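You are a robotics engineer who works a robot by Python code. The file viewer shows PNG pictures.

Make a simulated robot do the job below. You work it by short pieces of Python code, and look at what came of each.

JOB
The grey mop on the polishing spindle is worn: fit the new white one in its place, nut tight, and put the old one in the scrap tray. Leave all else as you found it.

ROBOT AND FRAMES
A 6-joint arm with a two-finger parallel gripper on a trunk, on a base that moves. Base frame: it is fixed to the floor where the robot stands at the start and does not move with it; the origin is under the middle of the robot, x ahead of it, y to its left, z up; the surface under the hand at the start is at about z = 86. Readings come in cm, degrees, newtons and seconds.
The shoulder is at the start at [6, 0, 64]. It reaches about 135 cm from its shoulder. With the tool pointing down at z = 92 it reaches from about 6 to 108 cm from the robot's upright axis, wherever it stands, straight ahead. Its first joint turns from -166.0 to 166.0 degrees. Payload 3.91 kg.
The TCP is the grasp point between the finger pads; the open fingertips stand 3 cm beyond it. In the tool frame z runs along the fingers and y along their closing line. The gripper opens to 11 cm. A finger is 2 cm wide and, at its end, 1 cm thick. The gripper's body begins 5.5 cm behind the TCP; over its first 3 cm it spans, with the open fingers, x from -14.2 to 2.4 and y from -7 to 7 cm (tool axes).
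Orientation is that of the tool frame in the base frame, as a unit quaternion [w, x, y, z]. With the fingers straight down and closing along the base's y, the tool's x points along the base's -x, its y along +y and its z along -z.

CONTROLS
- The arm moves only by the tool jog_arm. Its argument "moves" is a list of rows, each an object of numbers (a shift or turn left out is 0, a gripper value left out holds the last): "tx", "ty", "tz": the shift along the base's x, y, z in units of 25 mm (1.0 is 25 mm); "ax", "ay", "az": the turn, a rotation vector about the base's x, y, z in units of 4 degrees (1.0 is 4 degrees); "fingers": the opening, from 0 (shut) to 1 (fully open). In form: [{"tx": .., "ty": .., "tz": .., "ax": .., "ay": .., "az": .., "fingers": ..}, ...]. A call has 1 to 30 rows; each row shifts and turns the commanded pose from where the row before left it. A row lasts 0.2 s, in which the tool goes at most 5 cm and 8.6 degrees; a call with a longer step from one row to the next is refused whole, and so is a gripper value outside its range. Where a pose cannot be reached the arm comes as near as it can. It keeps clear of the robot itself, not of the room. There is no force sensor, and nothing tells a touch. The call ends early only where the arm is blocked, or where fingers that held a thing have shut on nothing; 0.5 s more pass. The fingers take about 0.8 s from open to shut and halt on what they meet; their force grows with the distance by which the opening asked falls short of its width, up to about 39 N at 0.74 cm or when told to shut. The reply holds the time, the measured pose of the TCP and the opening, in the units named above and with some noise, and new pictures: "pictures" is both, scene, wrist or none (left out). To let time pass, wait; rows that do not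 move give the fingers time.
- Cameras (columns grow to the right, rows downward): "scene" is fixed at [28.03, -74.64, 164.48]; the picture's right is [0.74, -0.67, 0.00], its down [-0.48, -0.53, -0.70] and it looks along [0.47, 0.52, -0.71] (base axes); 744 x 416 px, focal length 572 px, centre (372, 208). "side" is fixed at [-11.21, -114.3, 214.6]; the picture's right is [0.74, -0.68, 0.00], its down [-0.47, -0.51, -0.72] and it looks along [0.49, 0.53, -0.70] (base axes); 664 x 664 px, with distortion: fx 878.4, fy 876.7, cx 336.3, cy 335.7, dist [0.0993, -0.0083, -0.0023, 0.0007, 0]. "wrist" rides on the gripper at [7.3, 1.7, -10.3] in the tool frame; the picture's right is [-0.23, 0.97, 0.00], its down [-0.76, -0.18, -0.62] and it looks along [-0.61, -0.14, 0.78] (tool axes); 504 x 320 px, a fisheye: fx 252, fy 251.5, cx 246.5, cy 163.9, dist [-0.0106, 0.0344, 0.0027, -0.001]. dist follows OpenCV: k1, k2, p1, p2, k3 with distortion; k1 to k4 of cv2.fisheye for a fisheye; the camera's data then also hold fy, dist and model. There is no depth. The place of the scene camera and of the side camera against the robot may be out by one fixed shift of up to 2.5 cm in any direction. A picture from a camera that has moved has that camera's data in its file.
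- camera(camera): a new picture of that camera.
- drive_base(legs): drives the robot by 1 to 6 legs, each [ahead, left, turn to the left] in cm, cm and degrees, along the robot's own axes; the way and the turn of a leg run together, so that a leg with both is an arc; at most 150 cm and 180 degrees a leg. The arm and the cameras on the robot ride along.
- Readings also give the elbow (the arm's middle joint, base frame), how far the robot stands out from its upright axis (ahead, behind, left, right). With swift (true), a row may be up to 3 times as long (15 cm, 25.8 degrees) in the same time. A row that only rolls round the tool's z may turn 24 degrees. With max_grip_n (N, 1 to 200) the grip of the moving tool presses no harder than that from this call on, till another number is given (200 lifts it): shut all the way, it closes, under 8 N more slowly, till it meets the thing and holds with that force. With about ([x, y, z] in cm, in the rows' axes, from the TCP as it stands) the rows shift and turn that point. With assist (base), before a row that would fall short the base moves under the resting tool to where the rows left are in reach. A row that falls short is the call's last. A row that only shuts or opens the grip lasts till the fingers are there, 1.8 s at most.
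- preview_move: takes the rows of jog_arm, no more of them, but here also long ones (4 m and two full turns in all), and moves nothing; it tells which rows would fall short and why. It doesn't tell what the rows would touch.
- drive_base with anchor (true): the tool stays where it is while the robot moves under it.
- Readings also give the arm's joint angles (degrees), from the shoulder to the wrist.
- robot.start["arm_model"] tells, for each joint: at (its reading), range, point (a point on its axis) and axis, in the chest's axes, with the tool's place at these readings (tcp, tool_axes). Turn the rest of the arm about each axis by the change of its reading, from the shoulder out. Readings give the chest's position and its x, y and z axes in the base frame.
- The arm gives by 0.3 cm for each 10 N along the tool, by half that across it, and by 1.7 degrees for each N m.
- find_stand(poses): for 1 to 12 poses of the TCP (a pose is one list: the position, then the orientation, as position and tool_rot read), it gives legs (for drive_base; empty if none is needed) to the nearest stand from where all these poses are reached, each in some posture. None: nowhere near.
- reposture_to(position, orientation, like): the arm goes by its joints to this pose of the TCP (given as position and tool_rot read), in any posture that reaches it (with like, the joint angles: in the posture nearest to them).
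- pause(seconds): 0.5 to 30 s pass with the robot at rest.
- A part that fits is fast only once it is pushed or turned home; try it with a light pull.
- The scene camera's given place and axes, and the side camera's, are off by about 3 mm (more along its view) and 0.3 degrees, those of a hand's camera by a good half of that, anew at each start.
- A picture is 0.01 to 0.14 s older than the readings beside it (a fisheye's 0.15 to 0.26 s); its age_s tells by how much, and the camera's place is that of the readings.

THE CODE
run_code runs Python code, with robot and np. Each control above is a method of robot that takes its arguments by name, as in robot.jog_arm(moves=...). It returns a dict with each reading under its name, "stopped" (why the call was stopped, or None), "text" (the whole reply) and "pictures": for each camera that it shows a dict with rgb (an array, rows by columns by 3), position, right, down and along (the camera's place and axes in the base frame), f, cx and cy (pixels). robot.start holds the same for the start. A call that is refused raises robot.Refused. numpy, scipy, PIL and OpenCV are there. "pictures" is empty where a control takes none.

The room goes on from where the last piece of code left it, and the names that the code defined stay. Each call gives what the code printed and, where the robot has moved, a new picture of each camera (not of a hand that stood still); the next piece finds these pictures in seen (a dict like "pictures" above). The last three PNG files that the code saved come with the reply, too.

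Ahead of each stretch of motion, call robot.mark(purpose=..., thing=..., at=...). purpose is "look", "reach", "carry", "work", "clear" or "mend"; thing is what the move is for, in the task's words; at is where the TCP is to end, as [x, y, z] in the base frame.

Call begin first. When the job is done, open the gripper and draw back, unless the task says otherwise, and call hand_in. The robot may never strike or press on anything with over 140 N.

Request:
begin()

```text
The code runs in /workdir/runs/start0.
clock: 0.0
position: [59.26, -4.01, 118.04]
tool_rot: [-0.001, 0.0, 1.0, 0.0]
width: 11.02
joint angles: [4.2, -4.2, 0.0, 82.8, 0.0, 101.2, -4.2]
elbow: [6.36, 0.13, 123.24]
robot x, y, heading: [0.16, -0.14, -0.1]
stands out: [73.7, 30.5, 30.5, 30.5]
chest position: [6.2, 0.13, 63.93]
chest axes: [[1.0, 0.0, -0.0026], [0.0, 1.0, 0.0001], [0.0026, -0.0001, 1.0]]
at 0 s; pictures: scene, wrist, side
```

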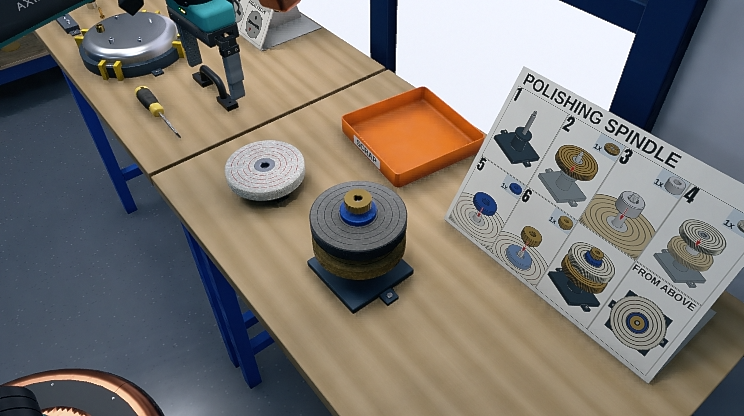

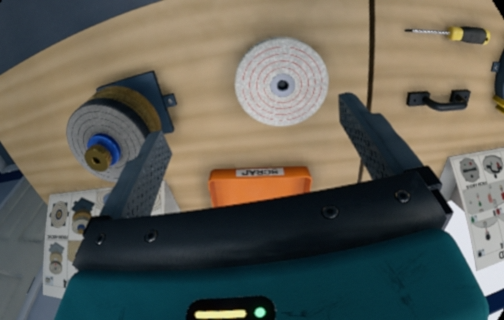

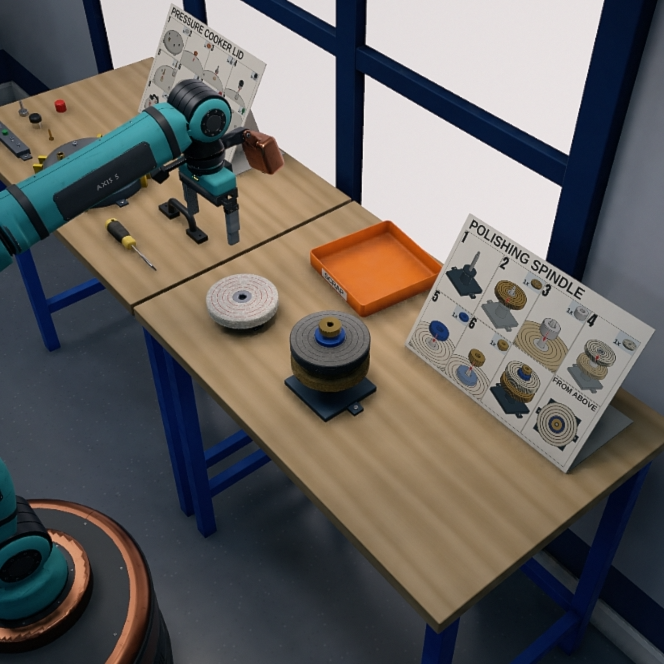

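```python
from PIL import Image
import cv2
print(robot.start.keys())
print(robot.start['arm_model'])
for k,p in robot.start['pictures'].items():
    print(k,{a:(b if a!='rgb' else b.shape) for a,b in p.items()})
def crop(p,box,s,name):
    im=Image.fromarray(p['rgb']).crop(box)
    im=im.resize((int(im.width*s),int(im.height*s)),Image.BICUBIC); im.save(name)
P0=robot.start['pictures']
crop(P0['scene'],(440,55,744,395),3.5,'a.png')
crop(P0['scene'],(210,120,430,320),5,'b.png')
crop(P0['side'],(190,250,400,430),5,'c.png')
```

```text
dict_keys(['stopped', 'text', 'clock', 'position', 'tool_rot', 'width', 'joint angles', 'elbow', 'robot x, y, heading', 'stands out', 'chest position', 'chest axes', 'pictures', 'arm_model'])
{'at': [4.21, -4.16, 0.0, 82.82, 0.01, 101.25, -4.22], 'range': [[-164.0, 164.0], [-84.0, 118.0], [0.0, 0.0], [2.0, 147.0], [-164.0, 164.0], [-115.0, 115.0], [-172.0, 172.0]], 'point': [[-0.13, 0.01, -14.93], [-0.17, 0.01, 0.07], [-1.5, 0.1, 17.8], [-0.01, -0.01, 59.53], [16.18, -1.2, 67.55], [52.55, -3.88, 74.96], [52.58, -3.88, 67.96]], 'axis': [[0.0026, -0.0001, -1.0], [0.0735, 0.9973, 0.0001], [0.0, 0.0, 0.0], [0.0735, 0.9973, 0.0001], [0.9773, -0.072, 0.1991], [0.0735, 0.9973, 0.0002], [0.0042, -0.0001, -1.0]], 'slides': [False, False, False, False, False, False, False], 'tcp': [52.64, -3.88, 54.46], 'tool_axes': [[-1.0, 0.0, -0.0042], [0.0, 1.0, -0.0001], [0.0042, -0.0001, -1.0]]}
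scene {'position': array([ 28.03, -74.64, 164.48]), 'right': array([ 0.7416, -0.6708,  0.    ]), 'down': array([-0.4785, -0.529 , -0.7009]), 'along': array([ 0.4702,  0.5198, -0.7132]), 'f': 571.5, 'cx': 372.0, 'cy': 208.0, 'age_s': 0.053, 'rgb': (416, 744, 3)}
wrist {'position': array([ 51.93,  -2.32, 128.35]), 'right': array([ 2.257e-01,  9.743e-01, -2.000e-04]), 'down': array([ 0.7628, -0.1765,  0.6222]), 'along': array([ 0.6061, -0.1406, -0.7829]), 'f': 252.0, 'cx': 246.5, 'cy': 163.9, 'fy': 251.5, 'dist': array([-0.0106,  0.0344,  0.0027, -0.001 ]), 'model': 'fisheye', 'age_s': 0.217, 'rgb': (320, 504, 3)}
side {'position': array([ -11.21, -114.3 ,  214.6 ]), 'right': array([ 0.7362, -0.6768,  0.    ]), 'down': array([-0.4711, -0.5125, -0.7179]), 'along': array([ 0.4859,  0.5285, -0.6961]), 'f': 878.4, 'cx': 336.3, 'cy': 335.7, 'fy': 876.7, 'dist': array([ 0.0993, -0.0083, -0.0023,  0.0007,  0.    ]), 'model': 'radial', 'age_s': 0.023, 'rgb': (664, 664, 3)}
at 0 s; pictures: a.png, b.png, c.png
```

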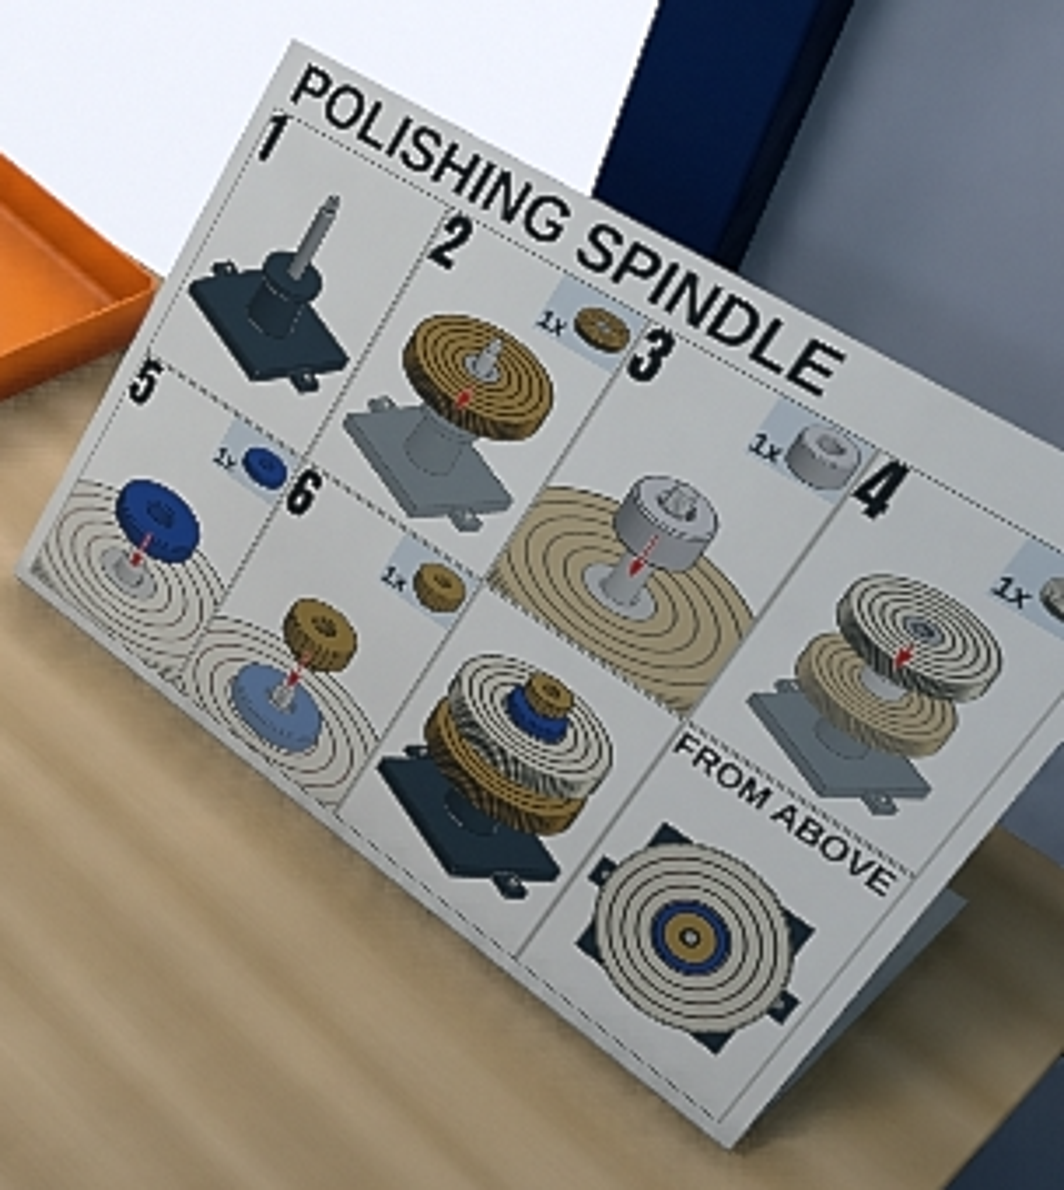

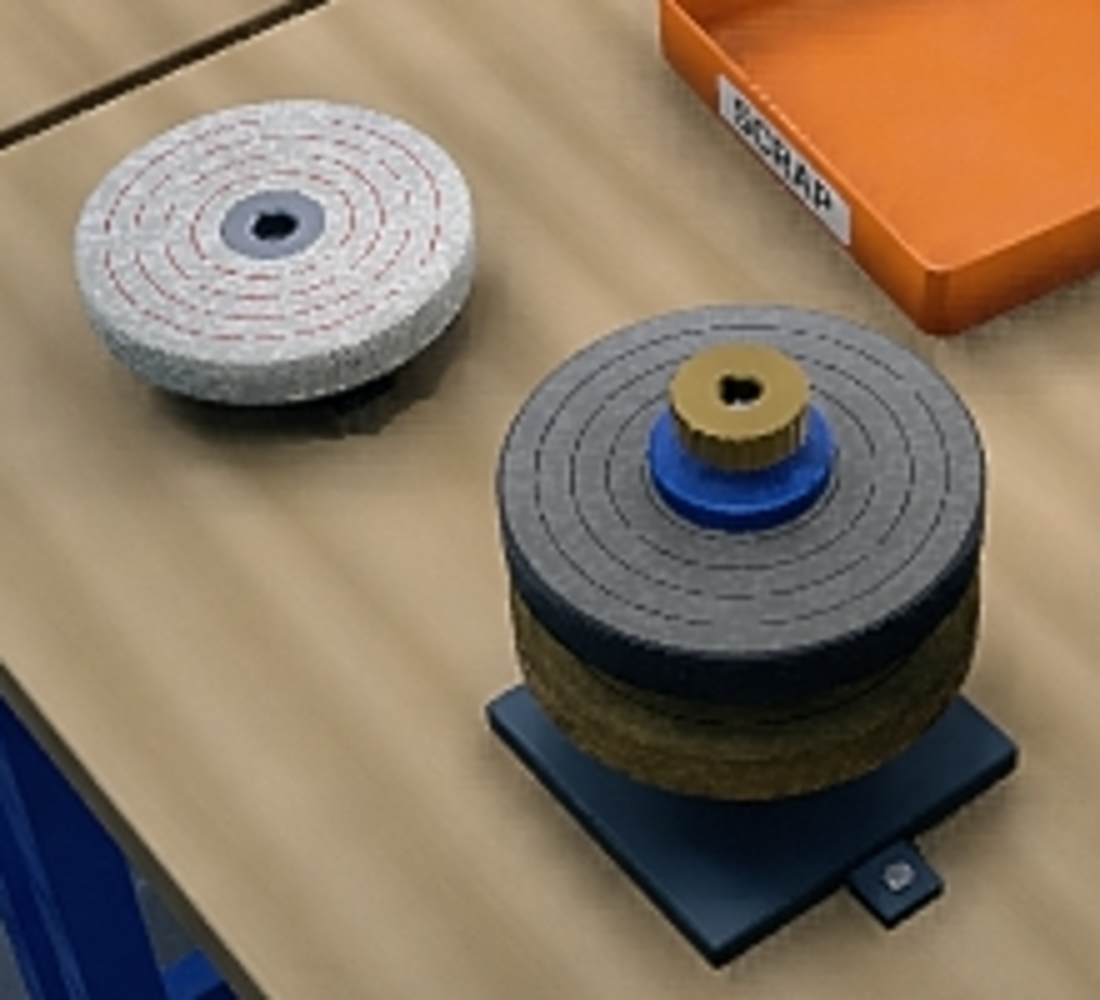

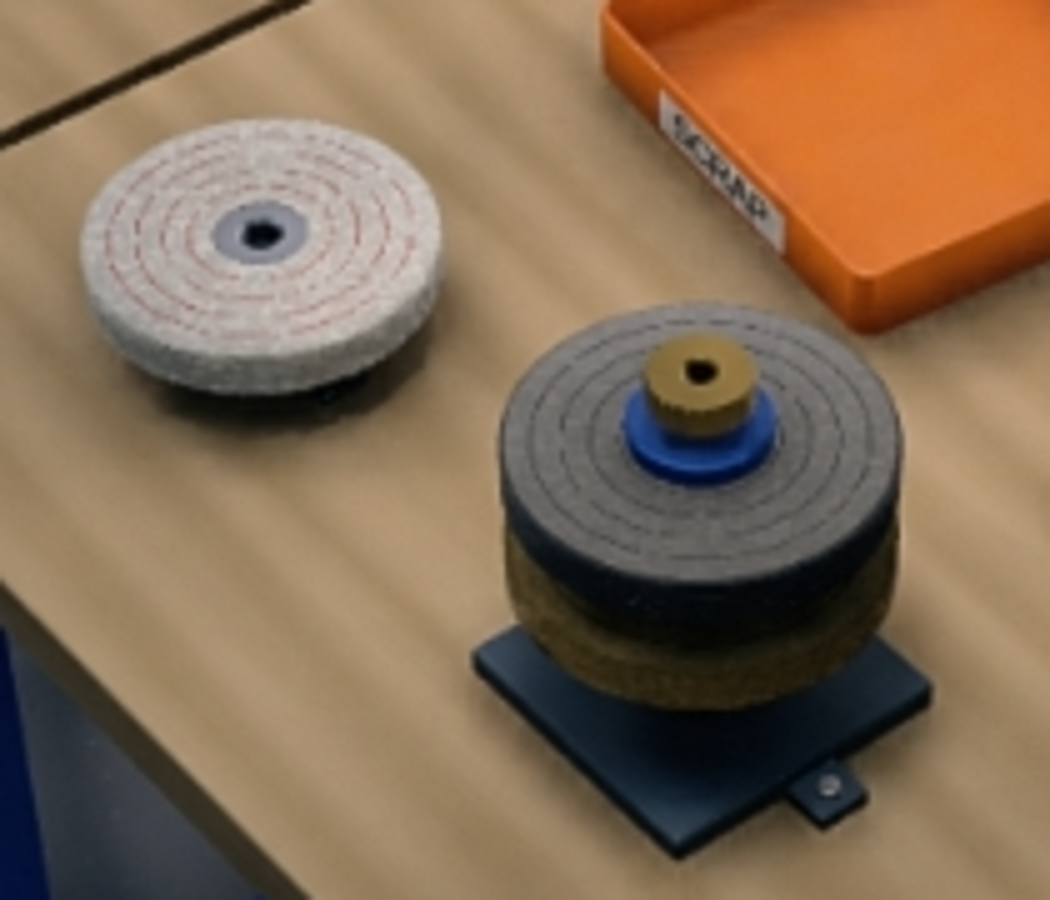

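```python
from scipy.spatial.transform import Rotation as Rot
from scipy.optimize import least_squares
def KD(p):
    return np.array([[p['f'],0,p['cx']],[0,p.get('fy',p['f']),p['cy']],[0,0,1.]])
def RR(p): return np.array([p['right'],p['down'],p['along']])
def proj(p,X):
    X=np.atleast_2d(np.array(X,float)); c=(X-p['position'])@RR(p).T
    m=p.get('model')
    if m=='fisheye':
        r=np.hypot(c[:,0],c[:,1]); th=np.arctan2(r,c[:,2]); k=p['dist']
        td=th*(1+k[0]*th**2+k[1]*th**4+k[2]*th**6+k[3]*th**8)
        x=c[:,0]/np.maximum(r,1e-9)*td; y=c[:,1]/np.maximum(r,1e-9)*td
    else:
        x=c[:,0]/c[:,2]; y=c[:,1]/c[:,2]
        if m=='radial':
            k1,k2,p1,p2,k3=p['dist']; r2=x*x+y*y; f=1+k1*r2+k2*r2**2+k3*r2**3
            x,y=x*f+2*p1*x*y+p2*(r2+2*x*x), y*f+p1*(r2+2*y*y)+2*p2*x*y
    return np.stack([x*p['f']+p['cx'],y*p.get('fy',p['f'])+p['cy']],1)
def ray(p,uv):
    uv=np.array(uv,float); m=p.get('model')
    x=(uv[0]-p['cx'])/p['f']; y=(uv[1]-p['cy'])/p.get('fy',p['f'])
    if m=='fisheye':
        td=np.hypot(x,y); th=td; k=p['dist']
        for _ in range(30):
            th=th-(th*(1+k[0]*th**2+k[1]*th**4+k[2]*th**6+k[3]*th**8)-td)/(1+3*k[0]*th**2+5*k[1]*th**4+7*k[2]*th**6+9*k[3]*th**8)
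        d=np.array([x/td*np.sin(th),y/td*np.sin(th),np.cos(th)])
    elif m=='radial':
        q=cv2.undistortPoints(uv.reshape(1,1,2),KD(p),np.array(p['dist'])).ravel(); d=np.array([q[0],q[1],1])
    else: d=np.array([x,y,1])
    d=d@RR(p); return d/np.linalg.norm(d)
def onz(p,uv,z):
    d=ray(p,uv); return p['position']+d*(z-p['position'][2])/d[2]
def tri(obs):
    A=np.zeros((3,3));b=np.zeros(3)
    for p,uv in obs:
        d=ray(p,uv); M=np.eye(3)-np.outer(d,d); A+=M; b+=M@p['position']
    X=np.linalg.solve(A,b)
    return X,[np.round(proj(p,X)[0]-uv,1) for p,uv in obs]
def avgpic(cam,n=6):
    ps=[robot.camera(camera=cam)['pictures'][cam] for _ in range(n)]
    p=dict(ps[-1]); p['rgb']=np.clip(np.mean([q['rgb'].astype(float) for q in ps],0)+.5,0,255).astype(np.uint8)
    for k in ['position','right','down','along']: p[k]=np.mean([q[k] for q in ps],0)
    return p
from PIL import ImageDraw
def view(p,box,s,name,pts=None,gamma=1.0,grid=10,curves=None):
    a=(255*(p['rgb']/255.)**gamma).astype(np.uint8)
    im=Image.fromarray(a).crop(box); im=im.resize((int(im.width*s),int(im.height*s)),Image.BICUBIC)
    d=ImageDraw.Draw(im)
    f=lambda u,v:((u+.5-box[0])*s,(v+.5-box[1])*s)
    if grid:
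        for u in range((box[0]//grid+1)*grid,box[2],grid):
            x,_=f(u,0); d.line([(x,0),(x,8)],fill=(255,255,0)); d.text((x-8,9),str(u),fill=(255,255,0))
        for v in range((box[1]//grid+1)*grid,box[3],grid):
            _,y=f(0,v); d.line([(0,y),(8,y)],fill=(255,255,0)); d.text((10,y-5),str(v),fill=(255,255,0))
    if pts is not None:
        for u,v in proj(p,pts):
            x,y=f(u,v); d.ellipse([x-1.2,y-1.2,x+1.2,y+1.2],fill=(255,0,0))
    im.save(name)
A0={c:avgpic(c,8) for c in ['scene','side','wrist']}
view(A0['wrist'],(50,55,190,195),7,'a.png',gamma=.7)
view(A0['wrist'],(220,25,345,140),8,'b.png',gamma=.8)
view(A0['scene'],(215,130,325,220),9,'c.png',gamma=.5)
print(A0['wrist']['position'])
```

```text
[ 51.93  -2.32 128.35]
at 0 s; pictures: a.png, b.png, c.png
```

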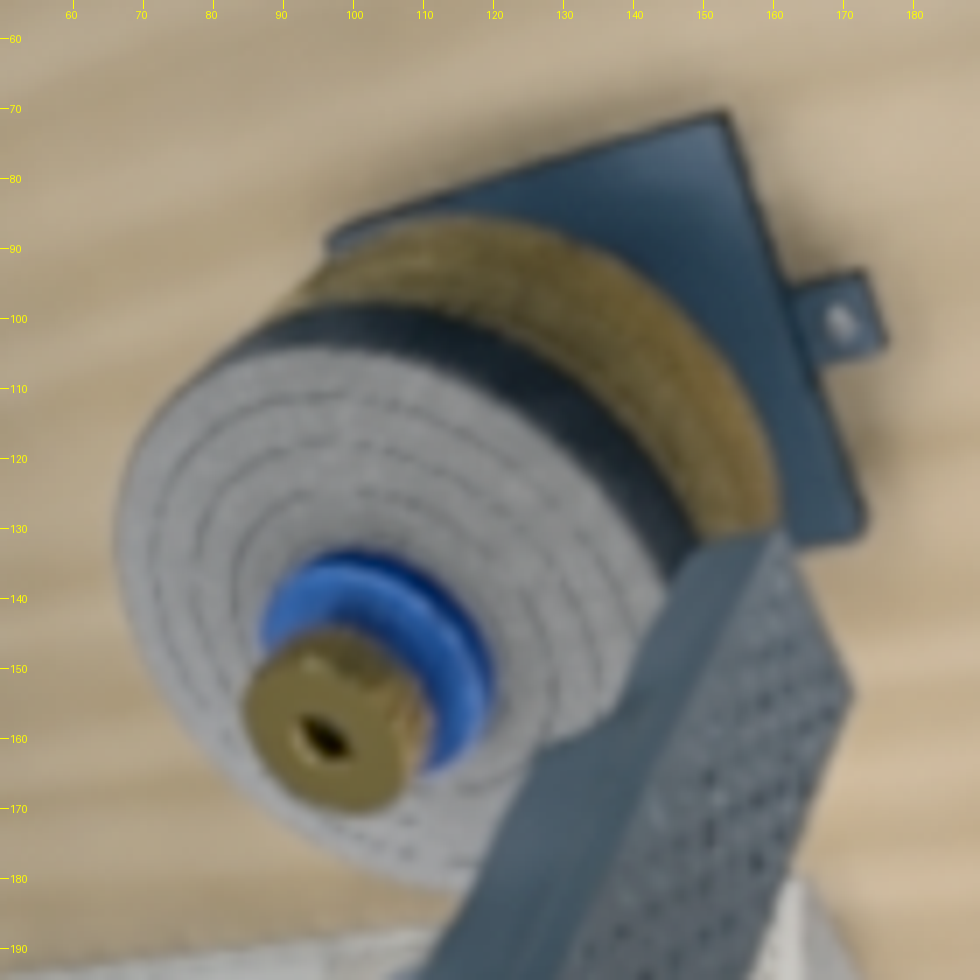

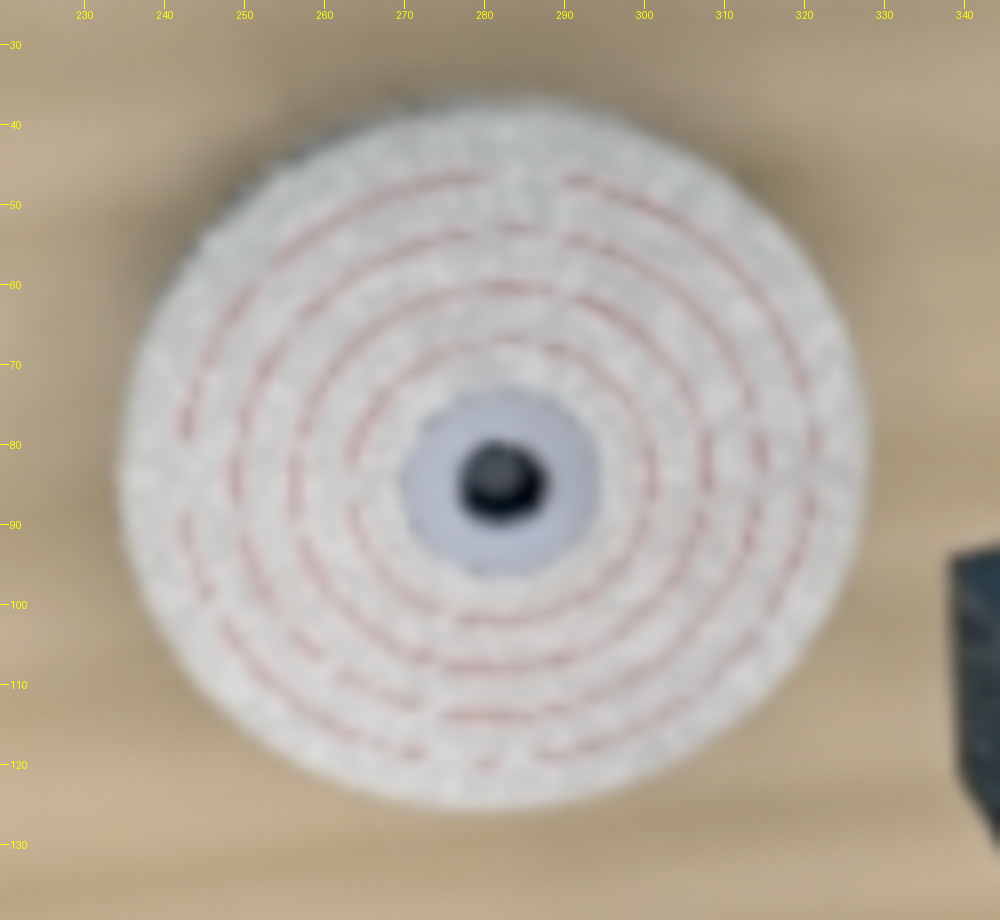

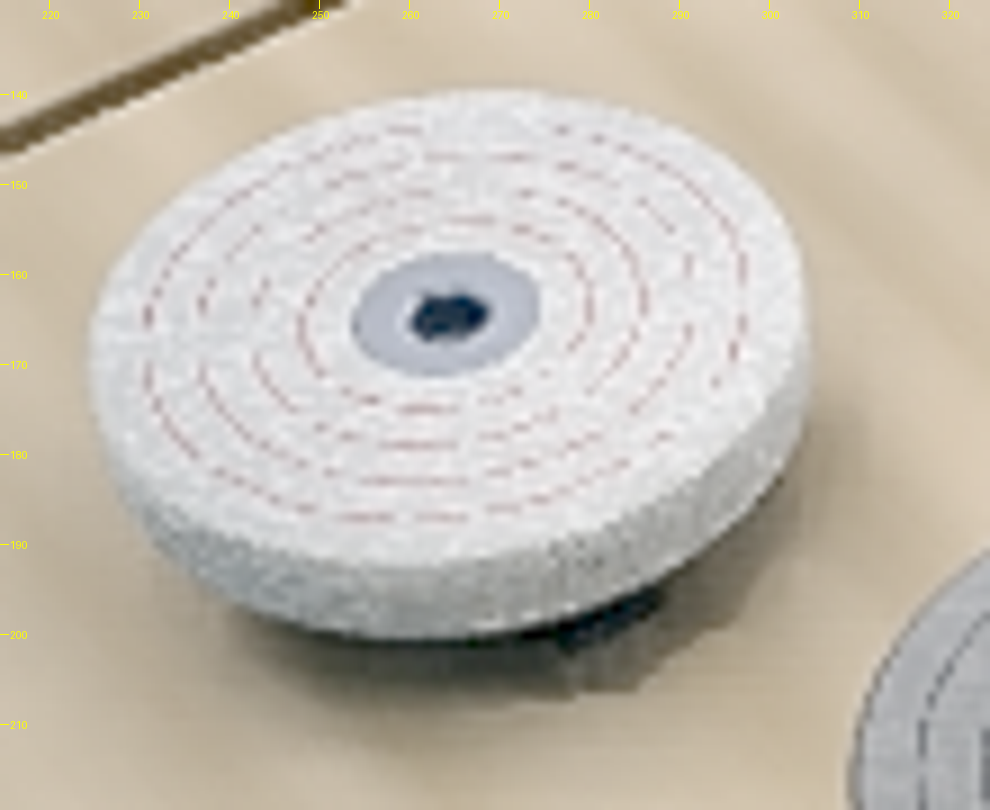

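```python
view(A0['scene'],(298,172,424,320),7,'a.png',gamma=.55)
view(A0['side'],(275,300,385,428),8,'b.png',gamma=.55)
view(A0['side'],(195,262,295,345),10,'c.png',gamma=.5)
```

```text
at 0 s; pictures: a.png, b.png, c.png
```

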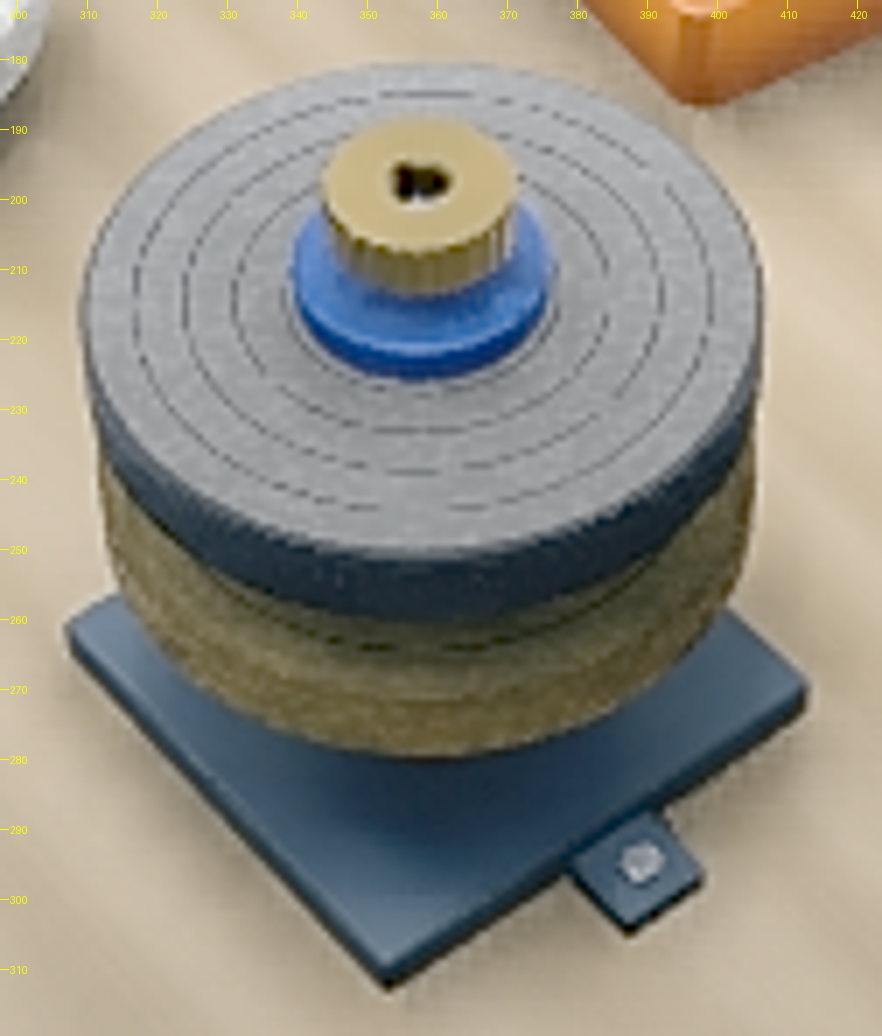

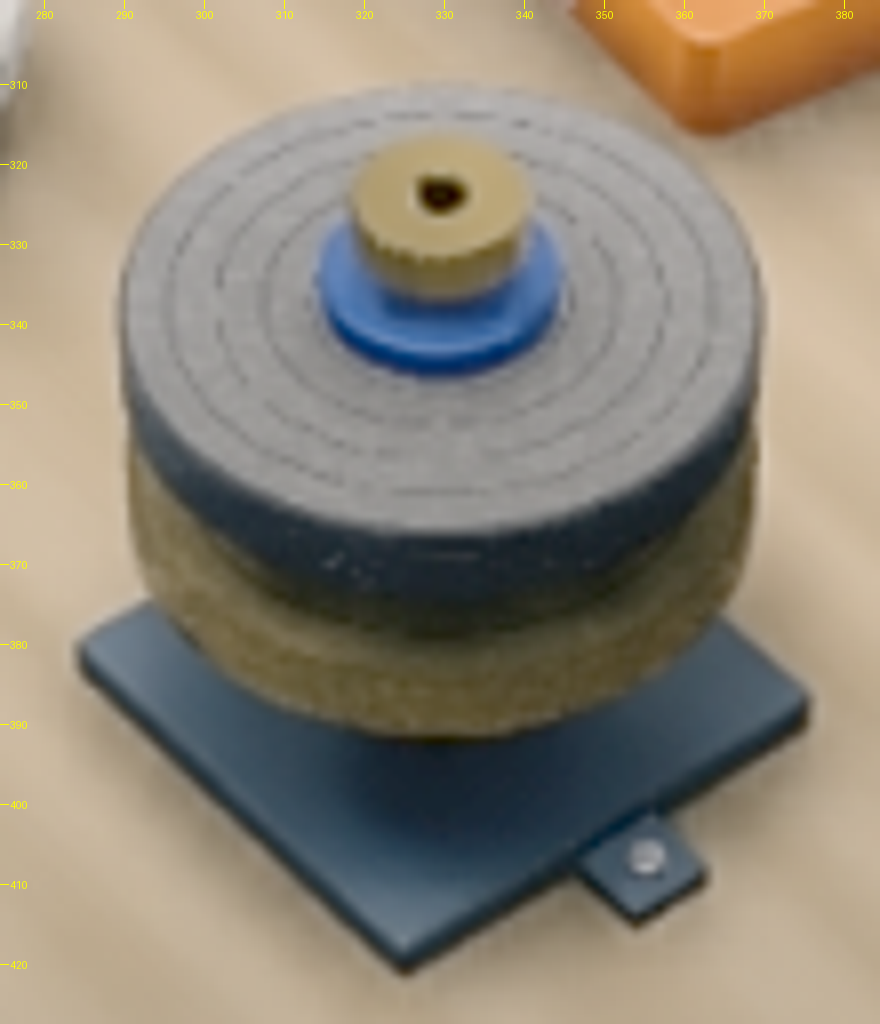

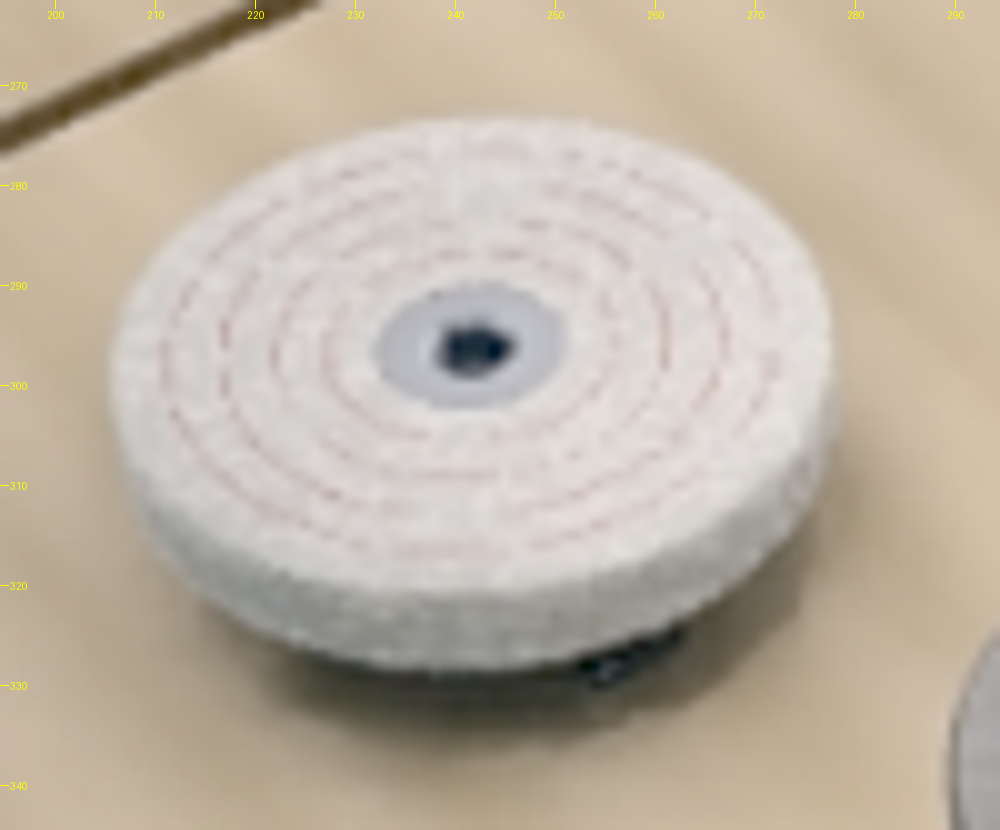

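```python
view(A0['scene'],(120,0,280,150),6,'a.png',gamma=.6)
view(A0['side'],(95,70,300,280),5,'b.png',gamma=.6)
view(A0['wrist'],(0,0,504,320),2.6,'c.png',gamma=.7,grid=20)
```

```text
at 0 s; pictures: a.png, b.png, c.png
```

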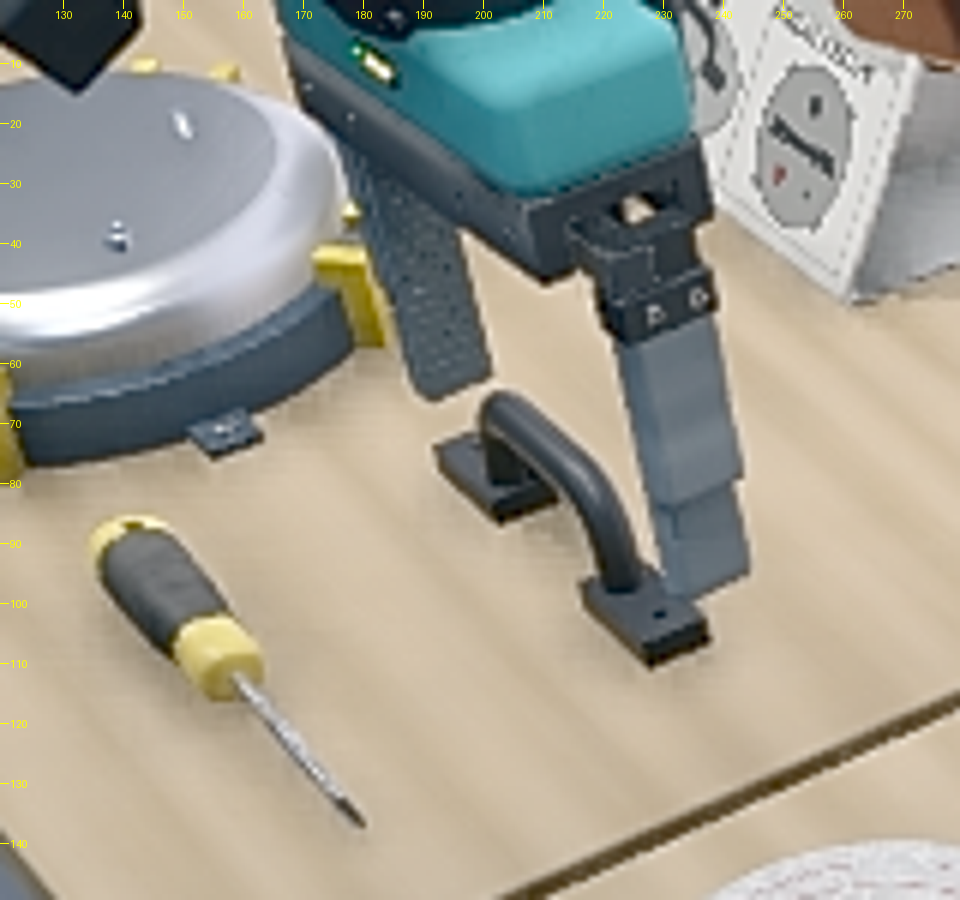

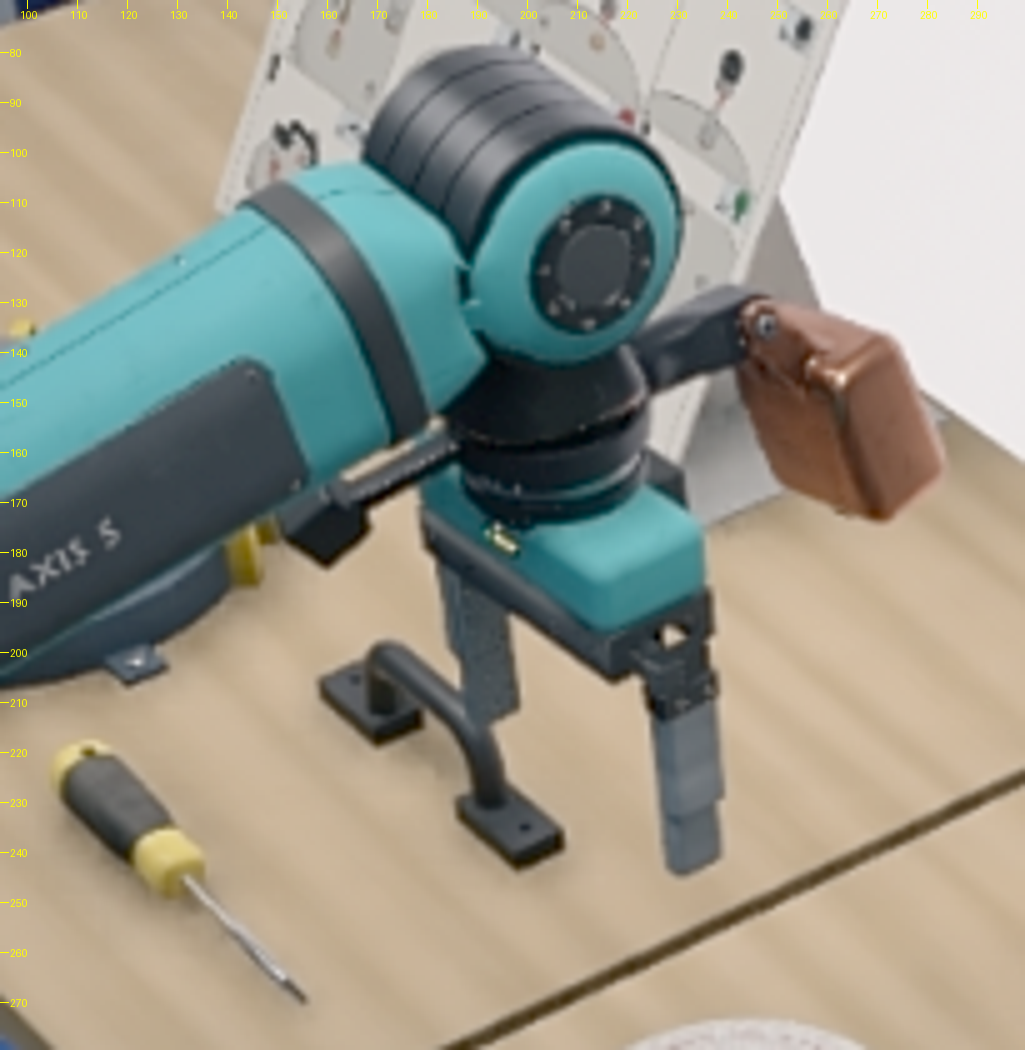

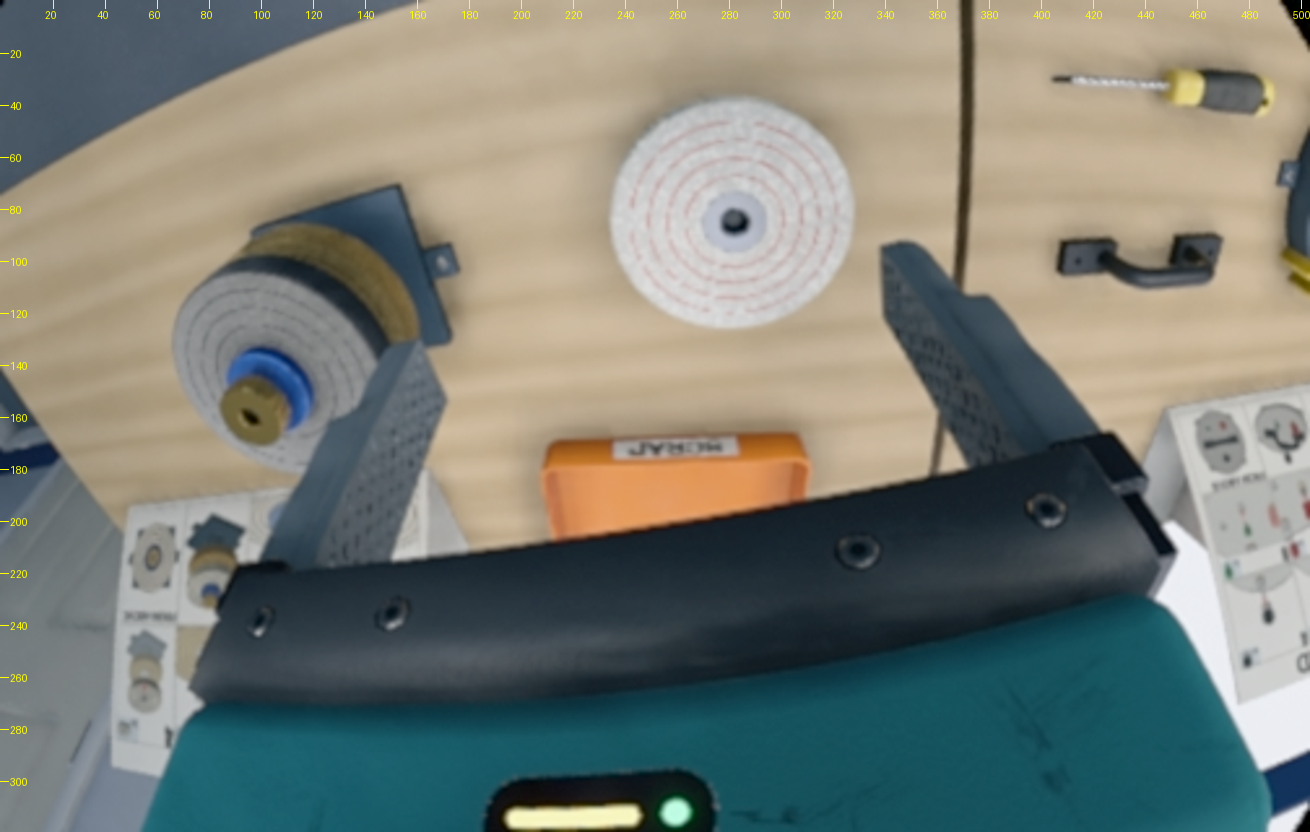

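```python
obs={
'nut':dict(scene=(357.4,197.6),side=(329.5,323.9),wrist=(96,159.7)),
'new':dict(scene=(264.2,164.5),side=(241.8,296.2),wrist=(282.2,84.7)),
'c1':dict(scene=(307,261.5),side=(284.3,380.5),wrist=(152.4,71.3)),
'c2':dict(scene=(352.8,310),side=(325,418.5),wrist=(96.5,89.3)),
'sd':dict(scene=(180.3,137.2),side=(155.3,269.8),wrist=(404.3,29.7)),
'hh':dict(scene=(229.3,101.8),side=(199.4,235),wrist=(414,98)),
'tab':dict(scene=(157.3,71),side=(122,201.5),wrist=(495.5,66.5)),
}
known=[((58.26,-10.5,115.04),dict(scene=(232.7,99.5),side=(230.3,244.3))),
((60.26,-10.5,115.04),dict(scene=(244.3,95),side=(238.3,241))),
((58.26,1.5,115.04),dict(scene=(190.7,66.3),wrist=(338,93.5))),
((60.26,1.5,115.04),dict(scene=(201.5,62),side=(198.3,211),wrist=(339,121))),
((58.26,-9.52,115.04),dict(wrist=(161,130))),
((60.26,-9.52,115.04),dict(wrist=(171.5,153.5))),
]
for X,o in known:
    print(X,{c:np.round(proj(A0[c],X)[0]-uv,1) for c,uv in o.items()})
for k,o in obs.items():
    print(k,tri([(A0[c],uv) for c,uv in o.items()]))
def adj(p,dp,dr):
    q=dict(p); R=Rot.from_rotvec(np.radians(dr)); q['position']=p['position']+dp
    for k in ['right','down','along']: q[k]=R.apply(p[k])
    return q
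names=list(obs)
def cams(x): return dict(scene=adj(A0['scene'],x[0:3]+x[3:6],x[6:9]),side=adj(A0['side'],x[0:3]+x[9:12],x[12:15]),wrist=adj(A0['wrist'],x[15:18],x[18:21]))
def res(x):
    C=cams(x); r=[x[0:3]/1.5,x[3:6]/.3,x[6:9]/.25,x[9:12]/.3,x[12:15]/.25,x[15:18]/.17,x[18:21]/.15]
    for i,k in enumerate(names):
        for c,uv in obs[k].items(): r.append((proj(C[c],x[21+3*i:24+3*i])[0]-uv)/.5)
    for X,o in known:
        for c,uv in o.items(): r.append((proj(C[c],X)[0]-uv)/1.0)
    return np.concatenate(r)
x0=np.concatenate([np.zeros(21)]+[tri([(A0[c],uv) for c,uv in obs[k].items()])[0] for k in names])
s=least_squares(res,x0); print(s.cost, np.round(s.x[:21].reshape(-1,3),2))
for i,k in enumerate(names): print(k,np.round(s.x[21+3*i:24+3*i],2))
print(np.round(s.fun[21:],1))
C0=cams(s.x)
```

```text
(58.26, -10.5, 115.04) {'scene': array([-2.9, 13.7]), 'side': array([-0.5, 10.9])}
(60.26, -10.5, 115.04) {'scene': array([-2.8, 12.7]), 'side': array([0.3, 9.5])}
(58.26, 1.5, 115.04) {'scene': array([-2.6, 12.8]), 'wrist': array([-3.3, -0.1])}
(60.26, 1.5, 115.04) {'scene': array([-2.1, 12.3]), 'side': array([0.5, 9.8]), 'wrist': array([-2.9,  1.4])}
(58.26, -9.52, 115.04) {'wrist': array([-2.2, -0.3])}
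(60.26, -9.52, 115.04) {'wrist': array([-1. ,  0.7])}
nut (array([ 66.73980015, -27.52852751, 103.99313158]), [array([-4.7,  3.4]), array([-0.5,  2. ]), array([1.4, 8.3])])
new (array([66.87616984, -0.2640688 , 93.06538496]), [array([-3.9,  1.8]), array([-0.2,  1.1]), array([0.2, 6.5])])
c1 (array([ 60.71668427, -20.88877997,  88.15717113]), [array([-4.1,  1.6]), array([-0.4,  1.1]), array([0.2, 5.2])])
c2 (array([ 60.1694063 , -33.48549917,  87.93098384]), [array([-4.5,  1.5]), array([-0.1,  1.4]), array([0.4, 4.6])])
sd (array([60.69076401, 21.98507831, 90.09528435]), [array([-3.9,  0.4]), array([1.9, 0.6]), array([0.2, 2.7])])
hh (array([74.25917421, 24.74869661, 90.73235713]), [array([-4.2,  1.8]), array([0.3, 1.8]), array([0.5, 6.4])])
tab (array([68.57800372, 46.65911237, 90.86968921]), [array([-3.1,  1.2]), array([2.6, 2.5]), array([3. , 3.3])])
9.38021132514903 [[-0.53 -0.05 -1.75]
 [-0.08  0.1  -0.08]
 [ 0.02  0.31  0.01]
 [ 0.06 -0.1   0.01]
 [-0.09  0.01  0.  ]
 [ 0.01 -0.15 -0.06]
 [-0.03 -0.12 -0.04]]
nut [ 66.1  -28.13 102.9 ]
new [66.74 -0.18 90.97]
c1 [ 60.18 -21.39  86.72]
c2 [ 59.52 -34.09  86.79]
sd [61.21 24.29 86.09]
hh [75.11 26.75 87.2 ]
tab [69.81 50.93 86.32]
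[-0.6  0.8 -0.2  0.1  0.2  1.1  0.1  0.  -0.1 -0.  -0.   0.   0.1 -0.
 -0.1  0.  -0.  -0.   0.1 -0.4  0.4  0.1 -0.1 -0.6 -0.1  0.   0.4  0.
  0.2 -0.1 -0.6  0.7 -0.6  0.2 -0.1  1.3  0.4 -0.2 -0.2 -0.1 -0.  -0.4
  0.2  0.1 -0.3  0.6  0.4 -0.8  0.6 -0.8 -0.2 -0.2 -0.6 -0.8  0.5 -0.6
  0.5 -0.4 -0.3  0.7 -0.4 -1.   0.8  0.1]
at 0 s; pictures: none, as the robot has not moved
```

```python
def circ(c,r,z,n=72):
    a=np.linspace(0,2*np.pi,n,endpoint=False); return np.stack([c[0]+r*np.cos(a),c[1]+r*np.sin(a),np.full(n,z)],1)
def ext(p,c,r,z):
    uv=proj(p,circ(c,r,z,360)); return np.array([uv[:,0].min(),uv[:,0].max(),uv[:,1].min(),uv[:,1].max()])
def fitrz(p,c,e,r0,z0,fixr=False):
    e=np.array(e,float); m=~np.isnan(e)
    f=lambda x:np.concatenate([(ext(p,c,x[0],x[1])-e)[m],[(x[0]-r0)*(100 if fixr else 0)]])
    s=least_squares(f,[r0,z0]); return np.round(s.x,2),np.round(s.fun,1)
S=np.array([66.1,-28.13]); N=np.array([66.74,-.18]); n=np.nan
p=C0['scene']
r=fitrz(p,S,[309,406.5,180.3,250],7.5,99);print('grey top',r); rg=r[0][0]
print('grey bot',fitrz(p,S,[n,n,n,260.3],rg,97,True))
print('brown top',fitrz(p,S,[n,n,n,271.3],rg,97,True))
print('brown bot',fitrz(p,S,[n,n,n,280],rg,97,True))
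r=fitrz(p,S,[339.2,376.4,n,221.5],3,100);print('blue top',r)
print('blue bot',fitrz(p,S,[n,n,n,225.8],r[0][0],97,True))
r=fitrz(p,S,[343.4,371.5,188.3,207.3],2,100);print('nut top',r)
print('nut bot',fitrz(p,S,[n,n,n,213.8],r[0][0],97,True))
r=fitrz(p,N,[224.3,304.3,139.3,192.5],7.5,91);print('new top',r)
print('new bot',fitrz(p,N,[n,n,n,200.8],r[0][0],97,True))
p=C0['side']
r=fitrz(p,S,[289.3,370,310,366.3],7.5,99);print('grey top',r); rg=r[0][0]
print('grey bot',fitrz(p,S,[n,n,n,375],rg,97,True))
print('brown top',fitrz(p,S,[n,n,n,383.5],rg,97,True))
print('brown bot',fitrz(p,S,[n,n,n,391.8],rg,97,True))
r=fitrz(p,S,[314.3,345,n,343],3,100);print('blue top',r)
print('blue bot',fitrz(p,S,[n,n,n,346.5],r[0][0],97,True))
r=fitrz(p,S,[318.3,341,316,332],2,100);print('nut top',r)
print('nut bot',fitrz(p,S,[n,n,n,337.4],r[0][0],97,True))
r=fitrz(p,N,[205.4,277.7,273.2,320.5],7.5,91);print('new top',r)
print('new bot',fitrz(p,N,[n,n,n,328.5],r[0][0],97,True))
for nm,uv,z in [('table front',(134,312),85.8),('table corner',(440,626),85.8),('table back',(355,201),85.8),('tray FL',(311,251),89),('tray FR',(362,305),89),('tray BL',(388,221),89),('tray BR?',(442,266),89),('trayFR bottom',(363,316),85.8),('sheet L',(406,346),85.8),('sheet R',(565,473),85.8),('stand',(255,330.3),85.8),('stand',(263,325),85.8),('tab',(354,415),85.8)]:
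    print(nm,np.round(onz(p,uv,z),1))
print(tri([(C0['scene'],(524,66.5)),(C0['side'],(470,213.5))]))
view(C0['side'],(295,195,664,490),3,'a.png',gamma=.7,grid=20)
view(C0['side'],(400,210,660,480),4.5,'b.png',gamma=.9,grid=0)
view(C0['scene'],(440,85,680,320),5,'c.png',gamma=.8,grid=0)
```

```text
grey top (array([ 7.4 , 99.67]), array([ 0. , -0.4, -0.3,  0.3, -0. ]))
grey bot (array([ 7.4 , 97.38]), array([0., 0.]))
brown top (array([ 7.4 , 94.78]), array([-0.,  0.]))
brown bot (array([ 7.4 , 92.64]), array([-0.,  0.]))
blue top (array([  2.81, 100.79]), array([-0.4, -0.4,  0. , -0. ]))
blue bot (array([ 2.81, 99.85]), array([-0.,  0.]))
nut top (array([  2.06, 102.98]), array([-0.2, -0.5, -0.2,  0.3,  0. ]))
nut bot (array([  2.06, 101.66]), array([-0.,  0.]))
new top (array([ 7.54, 90.93]), array([-0.4, -0.2,  0.3, -0.1,  0. ]))
new bot (array([ 7.54, 88.78]), array([0., 0.]))
grey top (array([ 7.45, 99.52]), array([-0.2, -0.2,  0. , -0. , -0. ]))
grey bot (array([ 7.45, 97.24]), array([-0.,  0.]))
brown top (array([ 7.45, 94.98]), array([-0.,  0.]))
brown bot (array([ 7.45, 92.73]), array([-0.,  0.]))
blue top (array([  2.82, 100.8 ]), array([-0.2, -0.2,  0. , -0. ]))
blue bot (array([ 2.82, 99.91]), array([-0.,  0.]))
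nut top (array([  2.08, 102.91]), array([-0.3, -0.1,  0.1, -0.1,  0. ]))
nut bot (array([  2.08, 101.51]), array([-0.,  0.]))
new top (array([ 7.47, 90.98]), array([ 0.2, -0.1, -0.2,  0.2, -0. ]))
new bot (array([ 7.47, 88.78]), array([-0.,  0.]))
table front [50.1 16.  85.8]
table corner [ 45.2 -76.3  85.8]
table back [112.4  13.6  85.8]
tray FL [88.9  3.2 89. ]
tray FR [ 84.9 -17.5  89. ]
tray BL [109.5  -0.6  89. ]
tray BR? [106.6 -20.2  89. ]
trayFR bottom [ 85.1 -17.7  85.8]
sheet L [ 85.3 -30.2  85.8]
sheet R [ 83.  -71.5  85.8]
stand [65.5 -5.6 85.8]
stand [67.7 -5.5 85.8]
tab [ 64.7 -36.5  85.8]
(array([ 99.77555327, -30.93950814, 112.37281771]), [array([0.2, 0.2]), array([-0.1, -0.2])])
at 0 s; pictures: a.png, b.png, c.png
```

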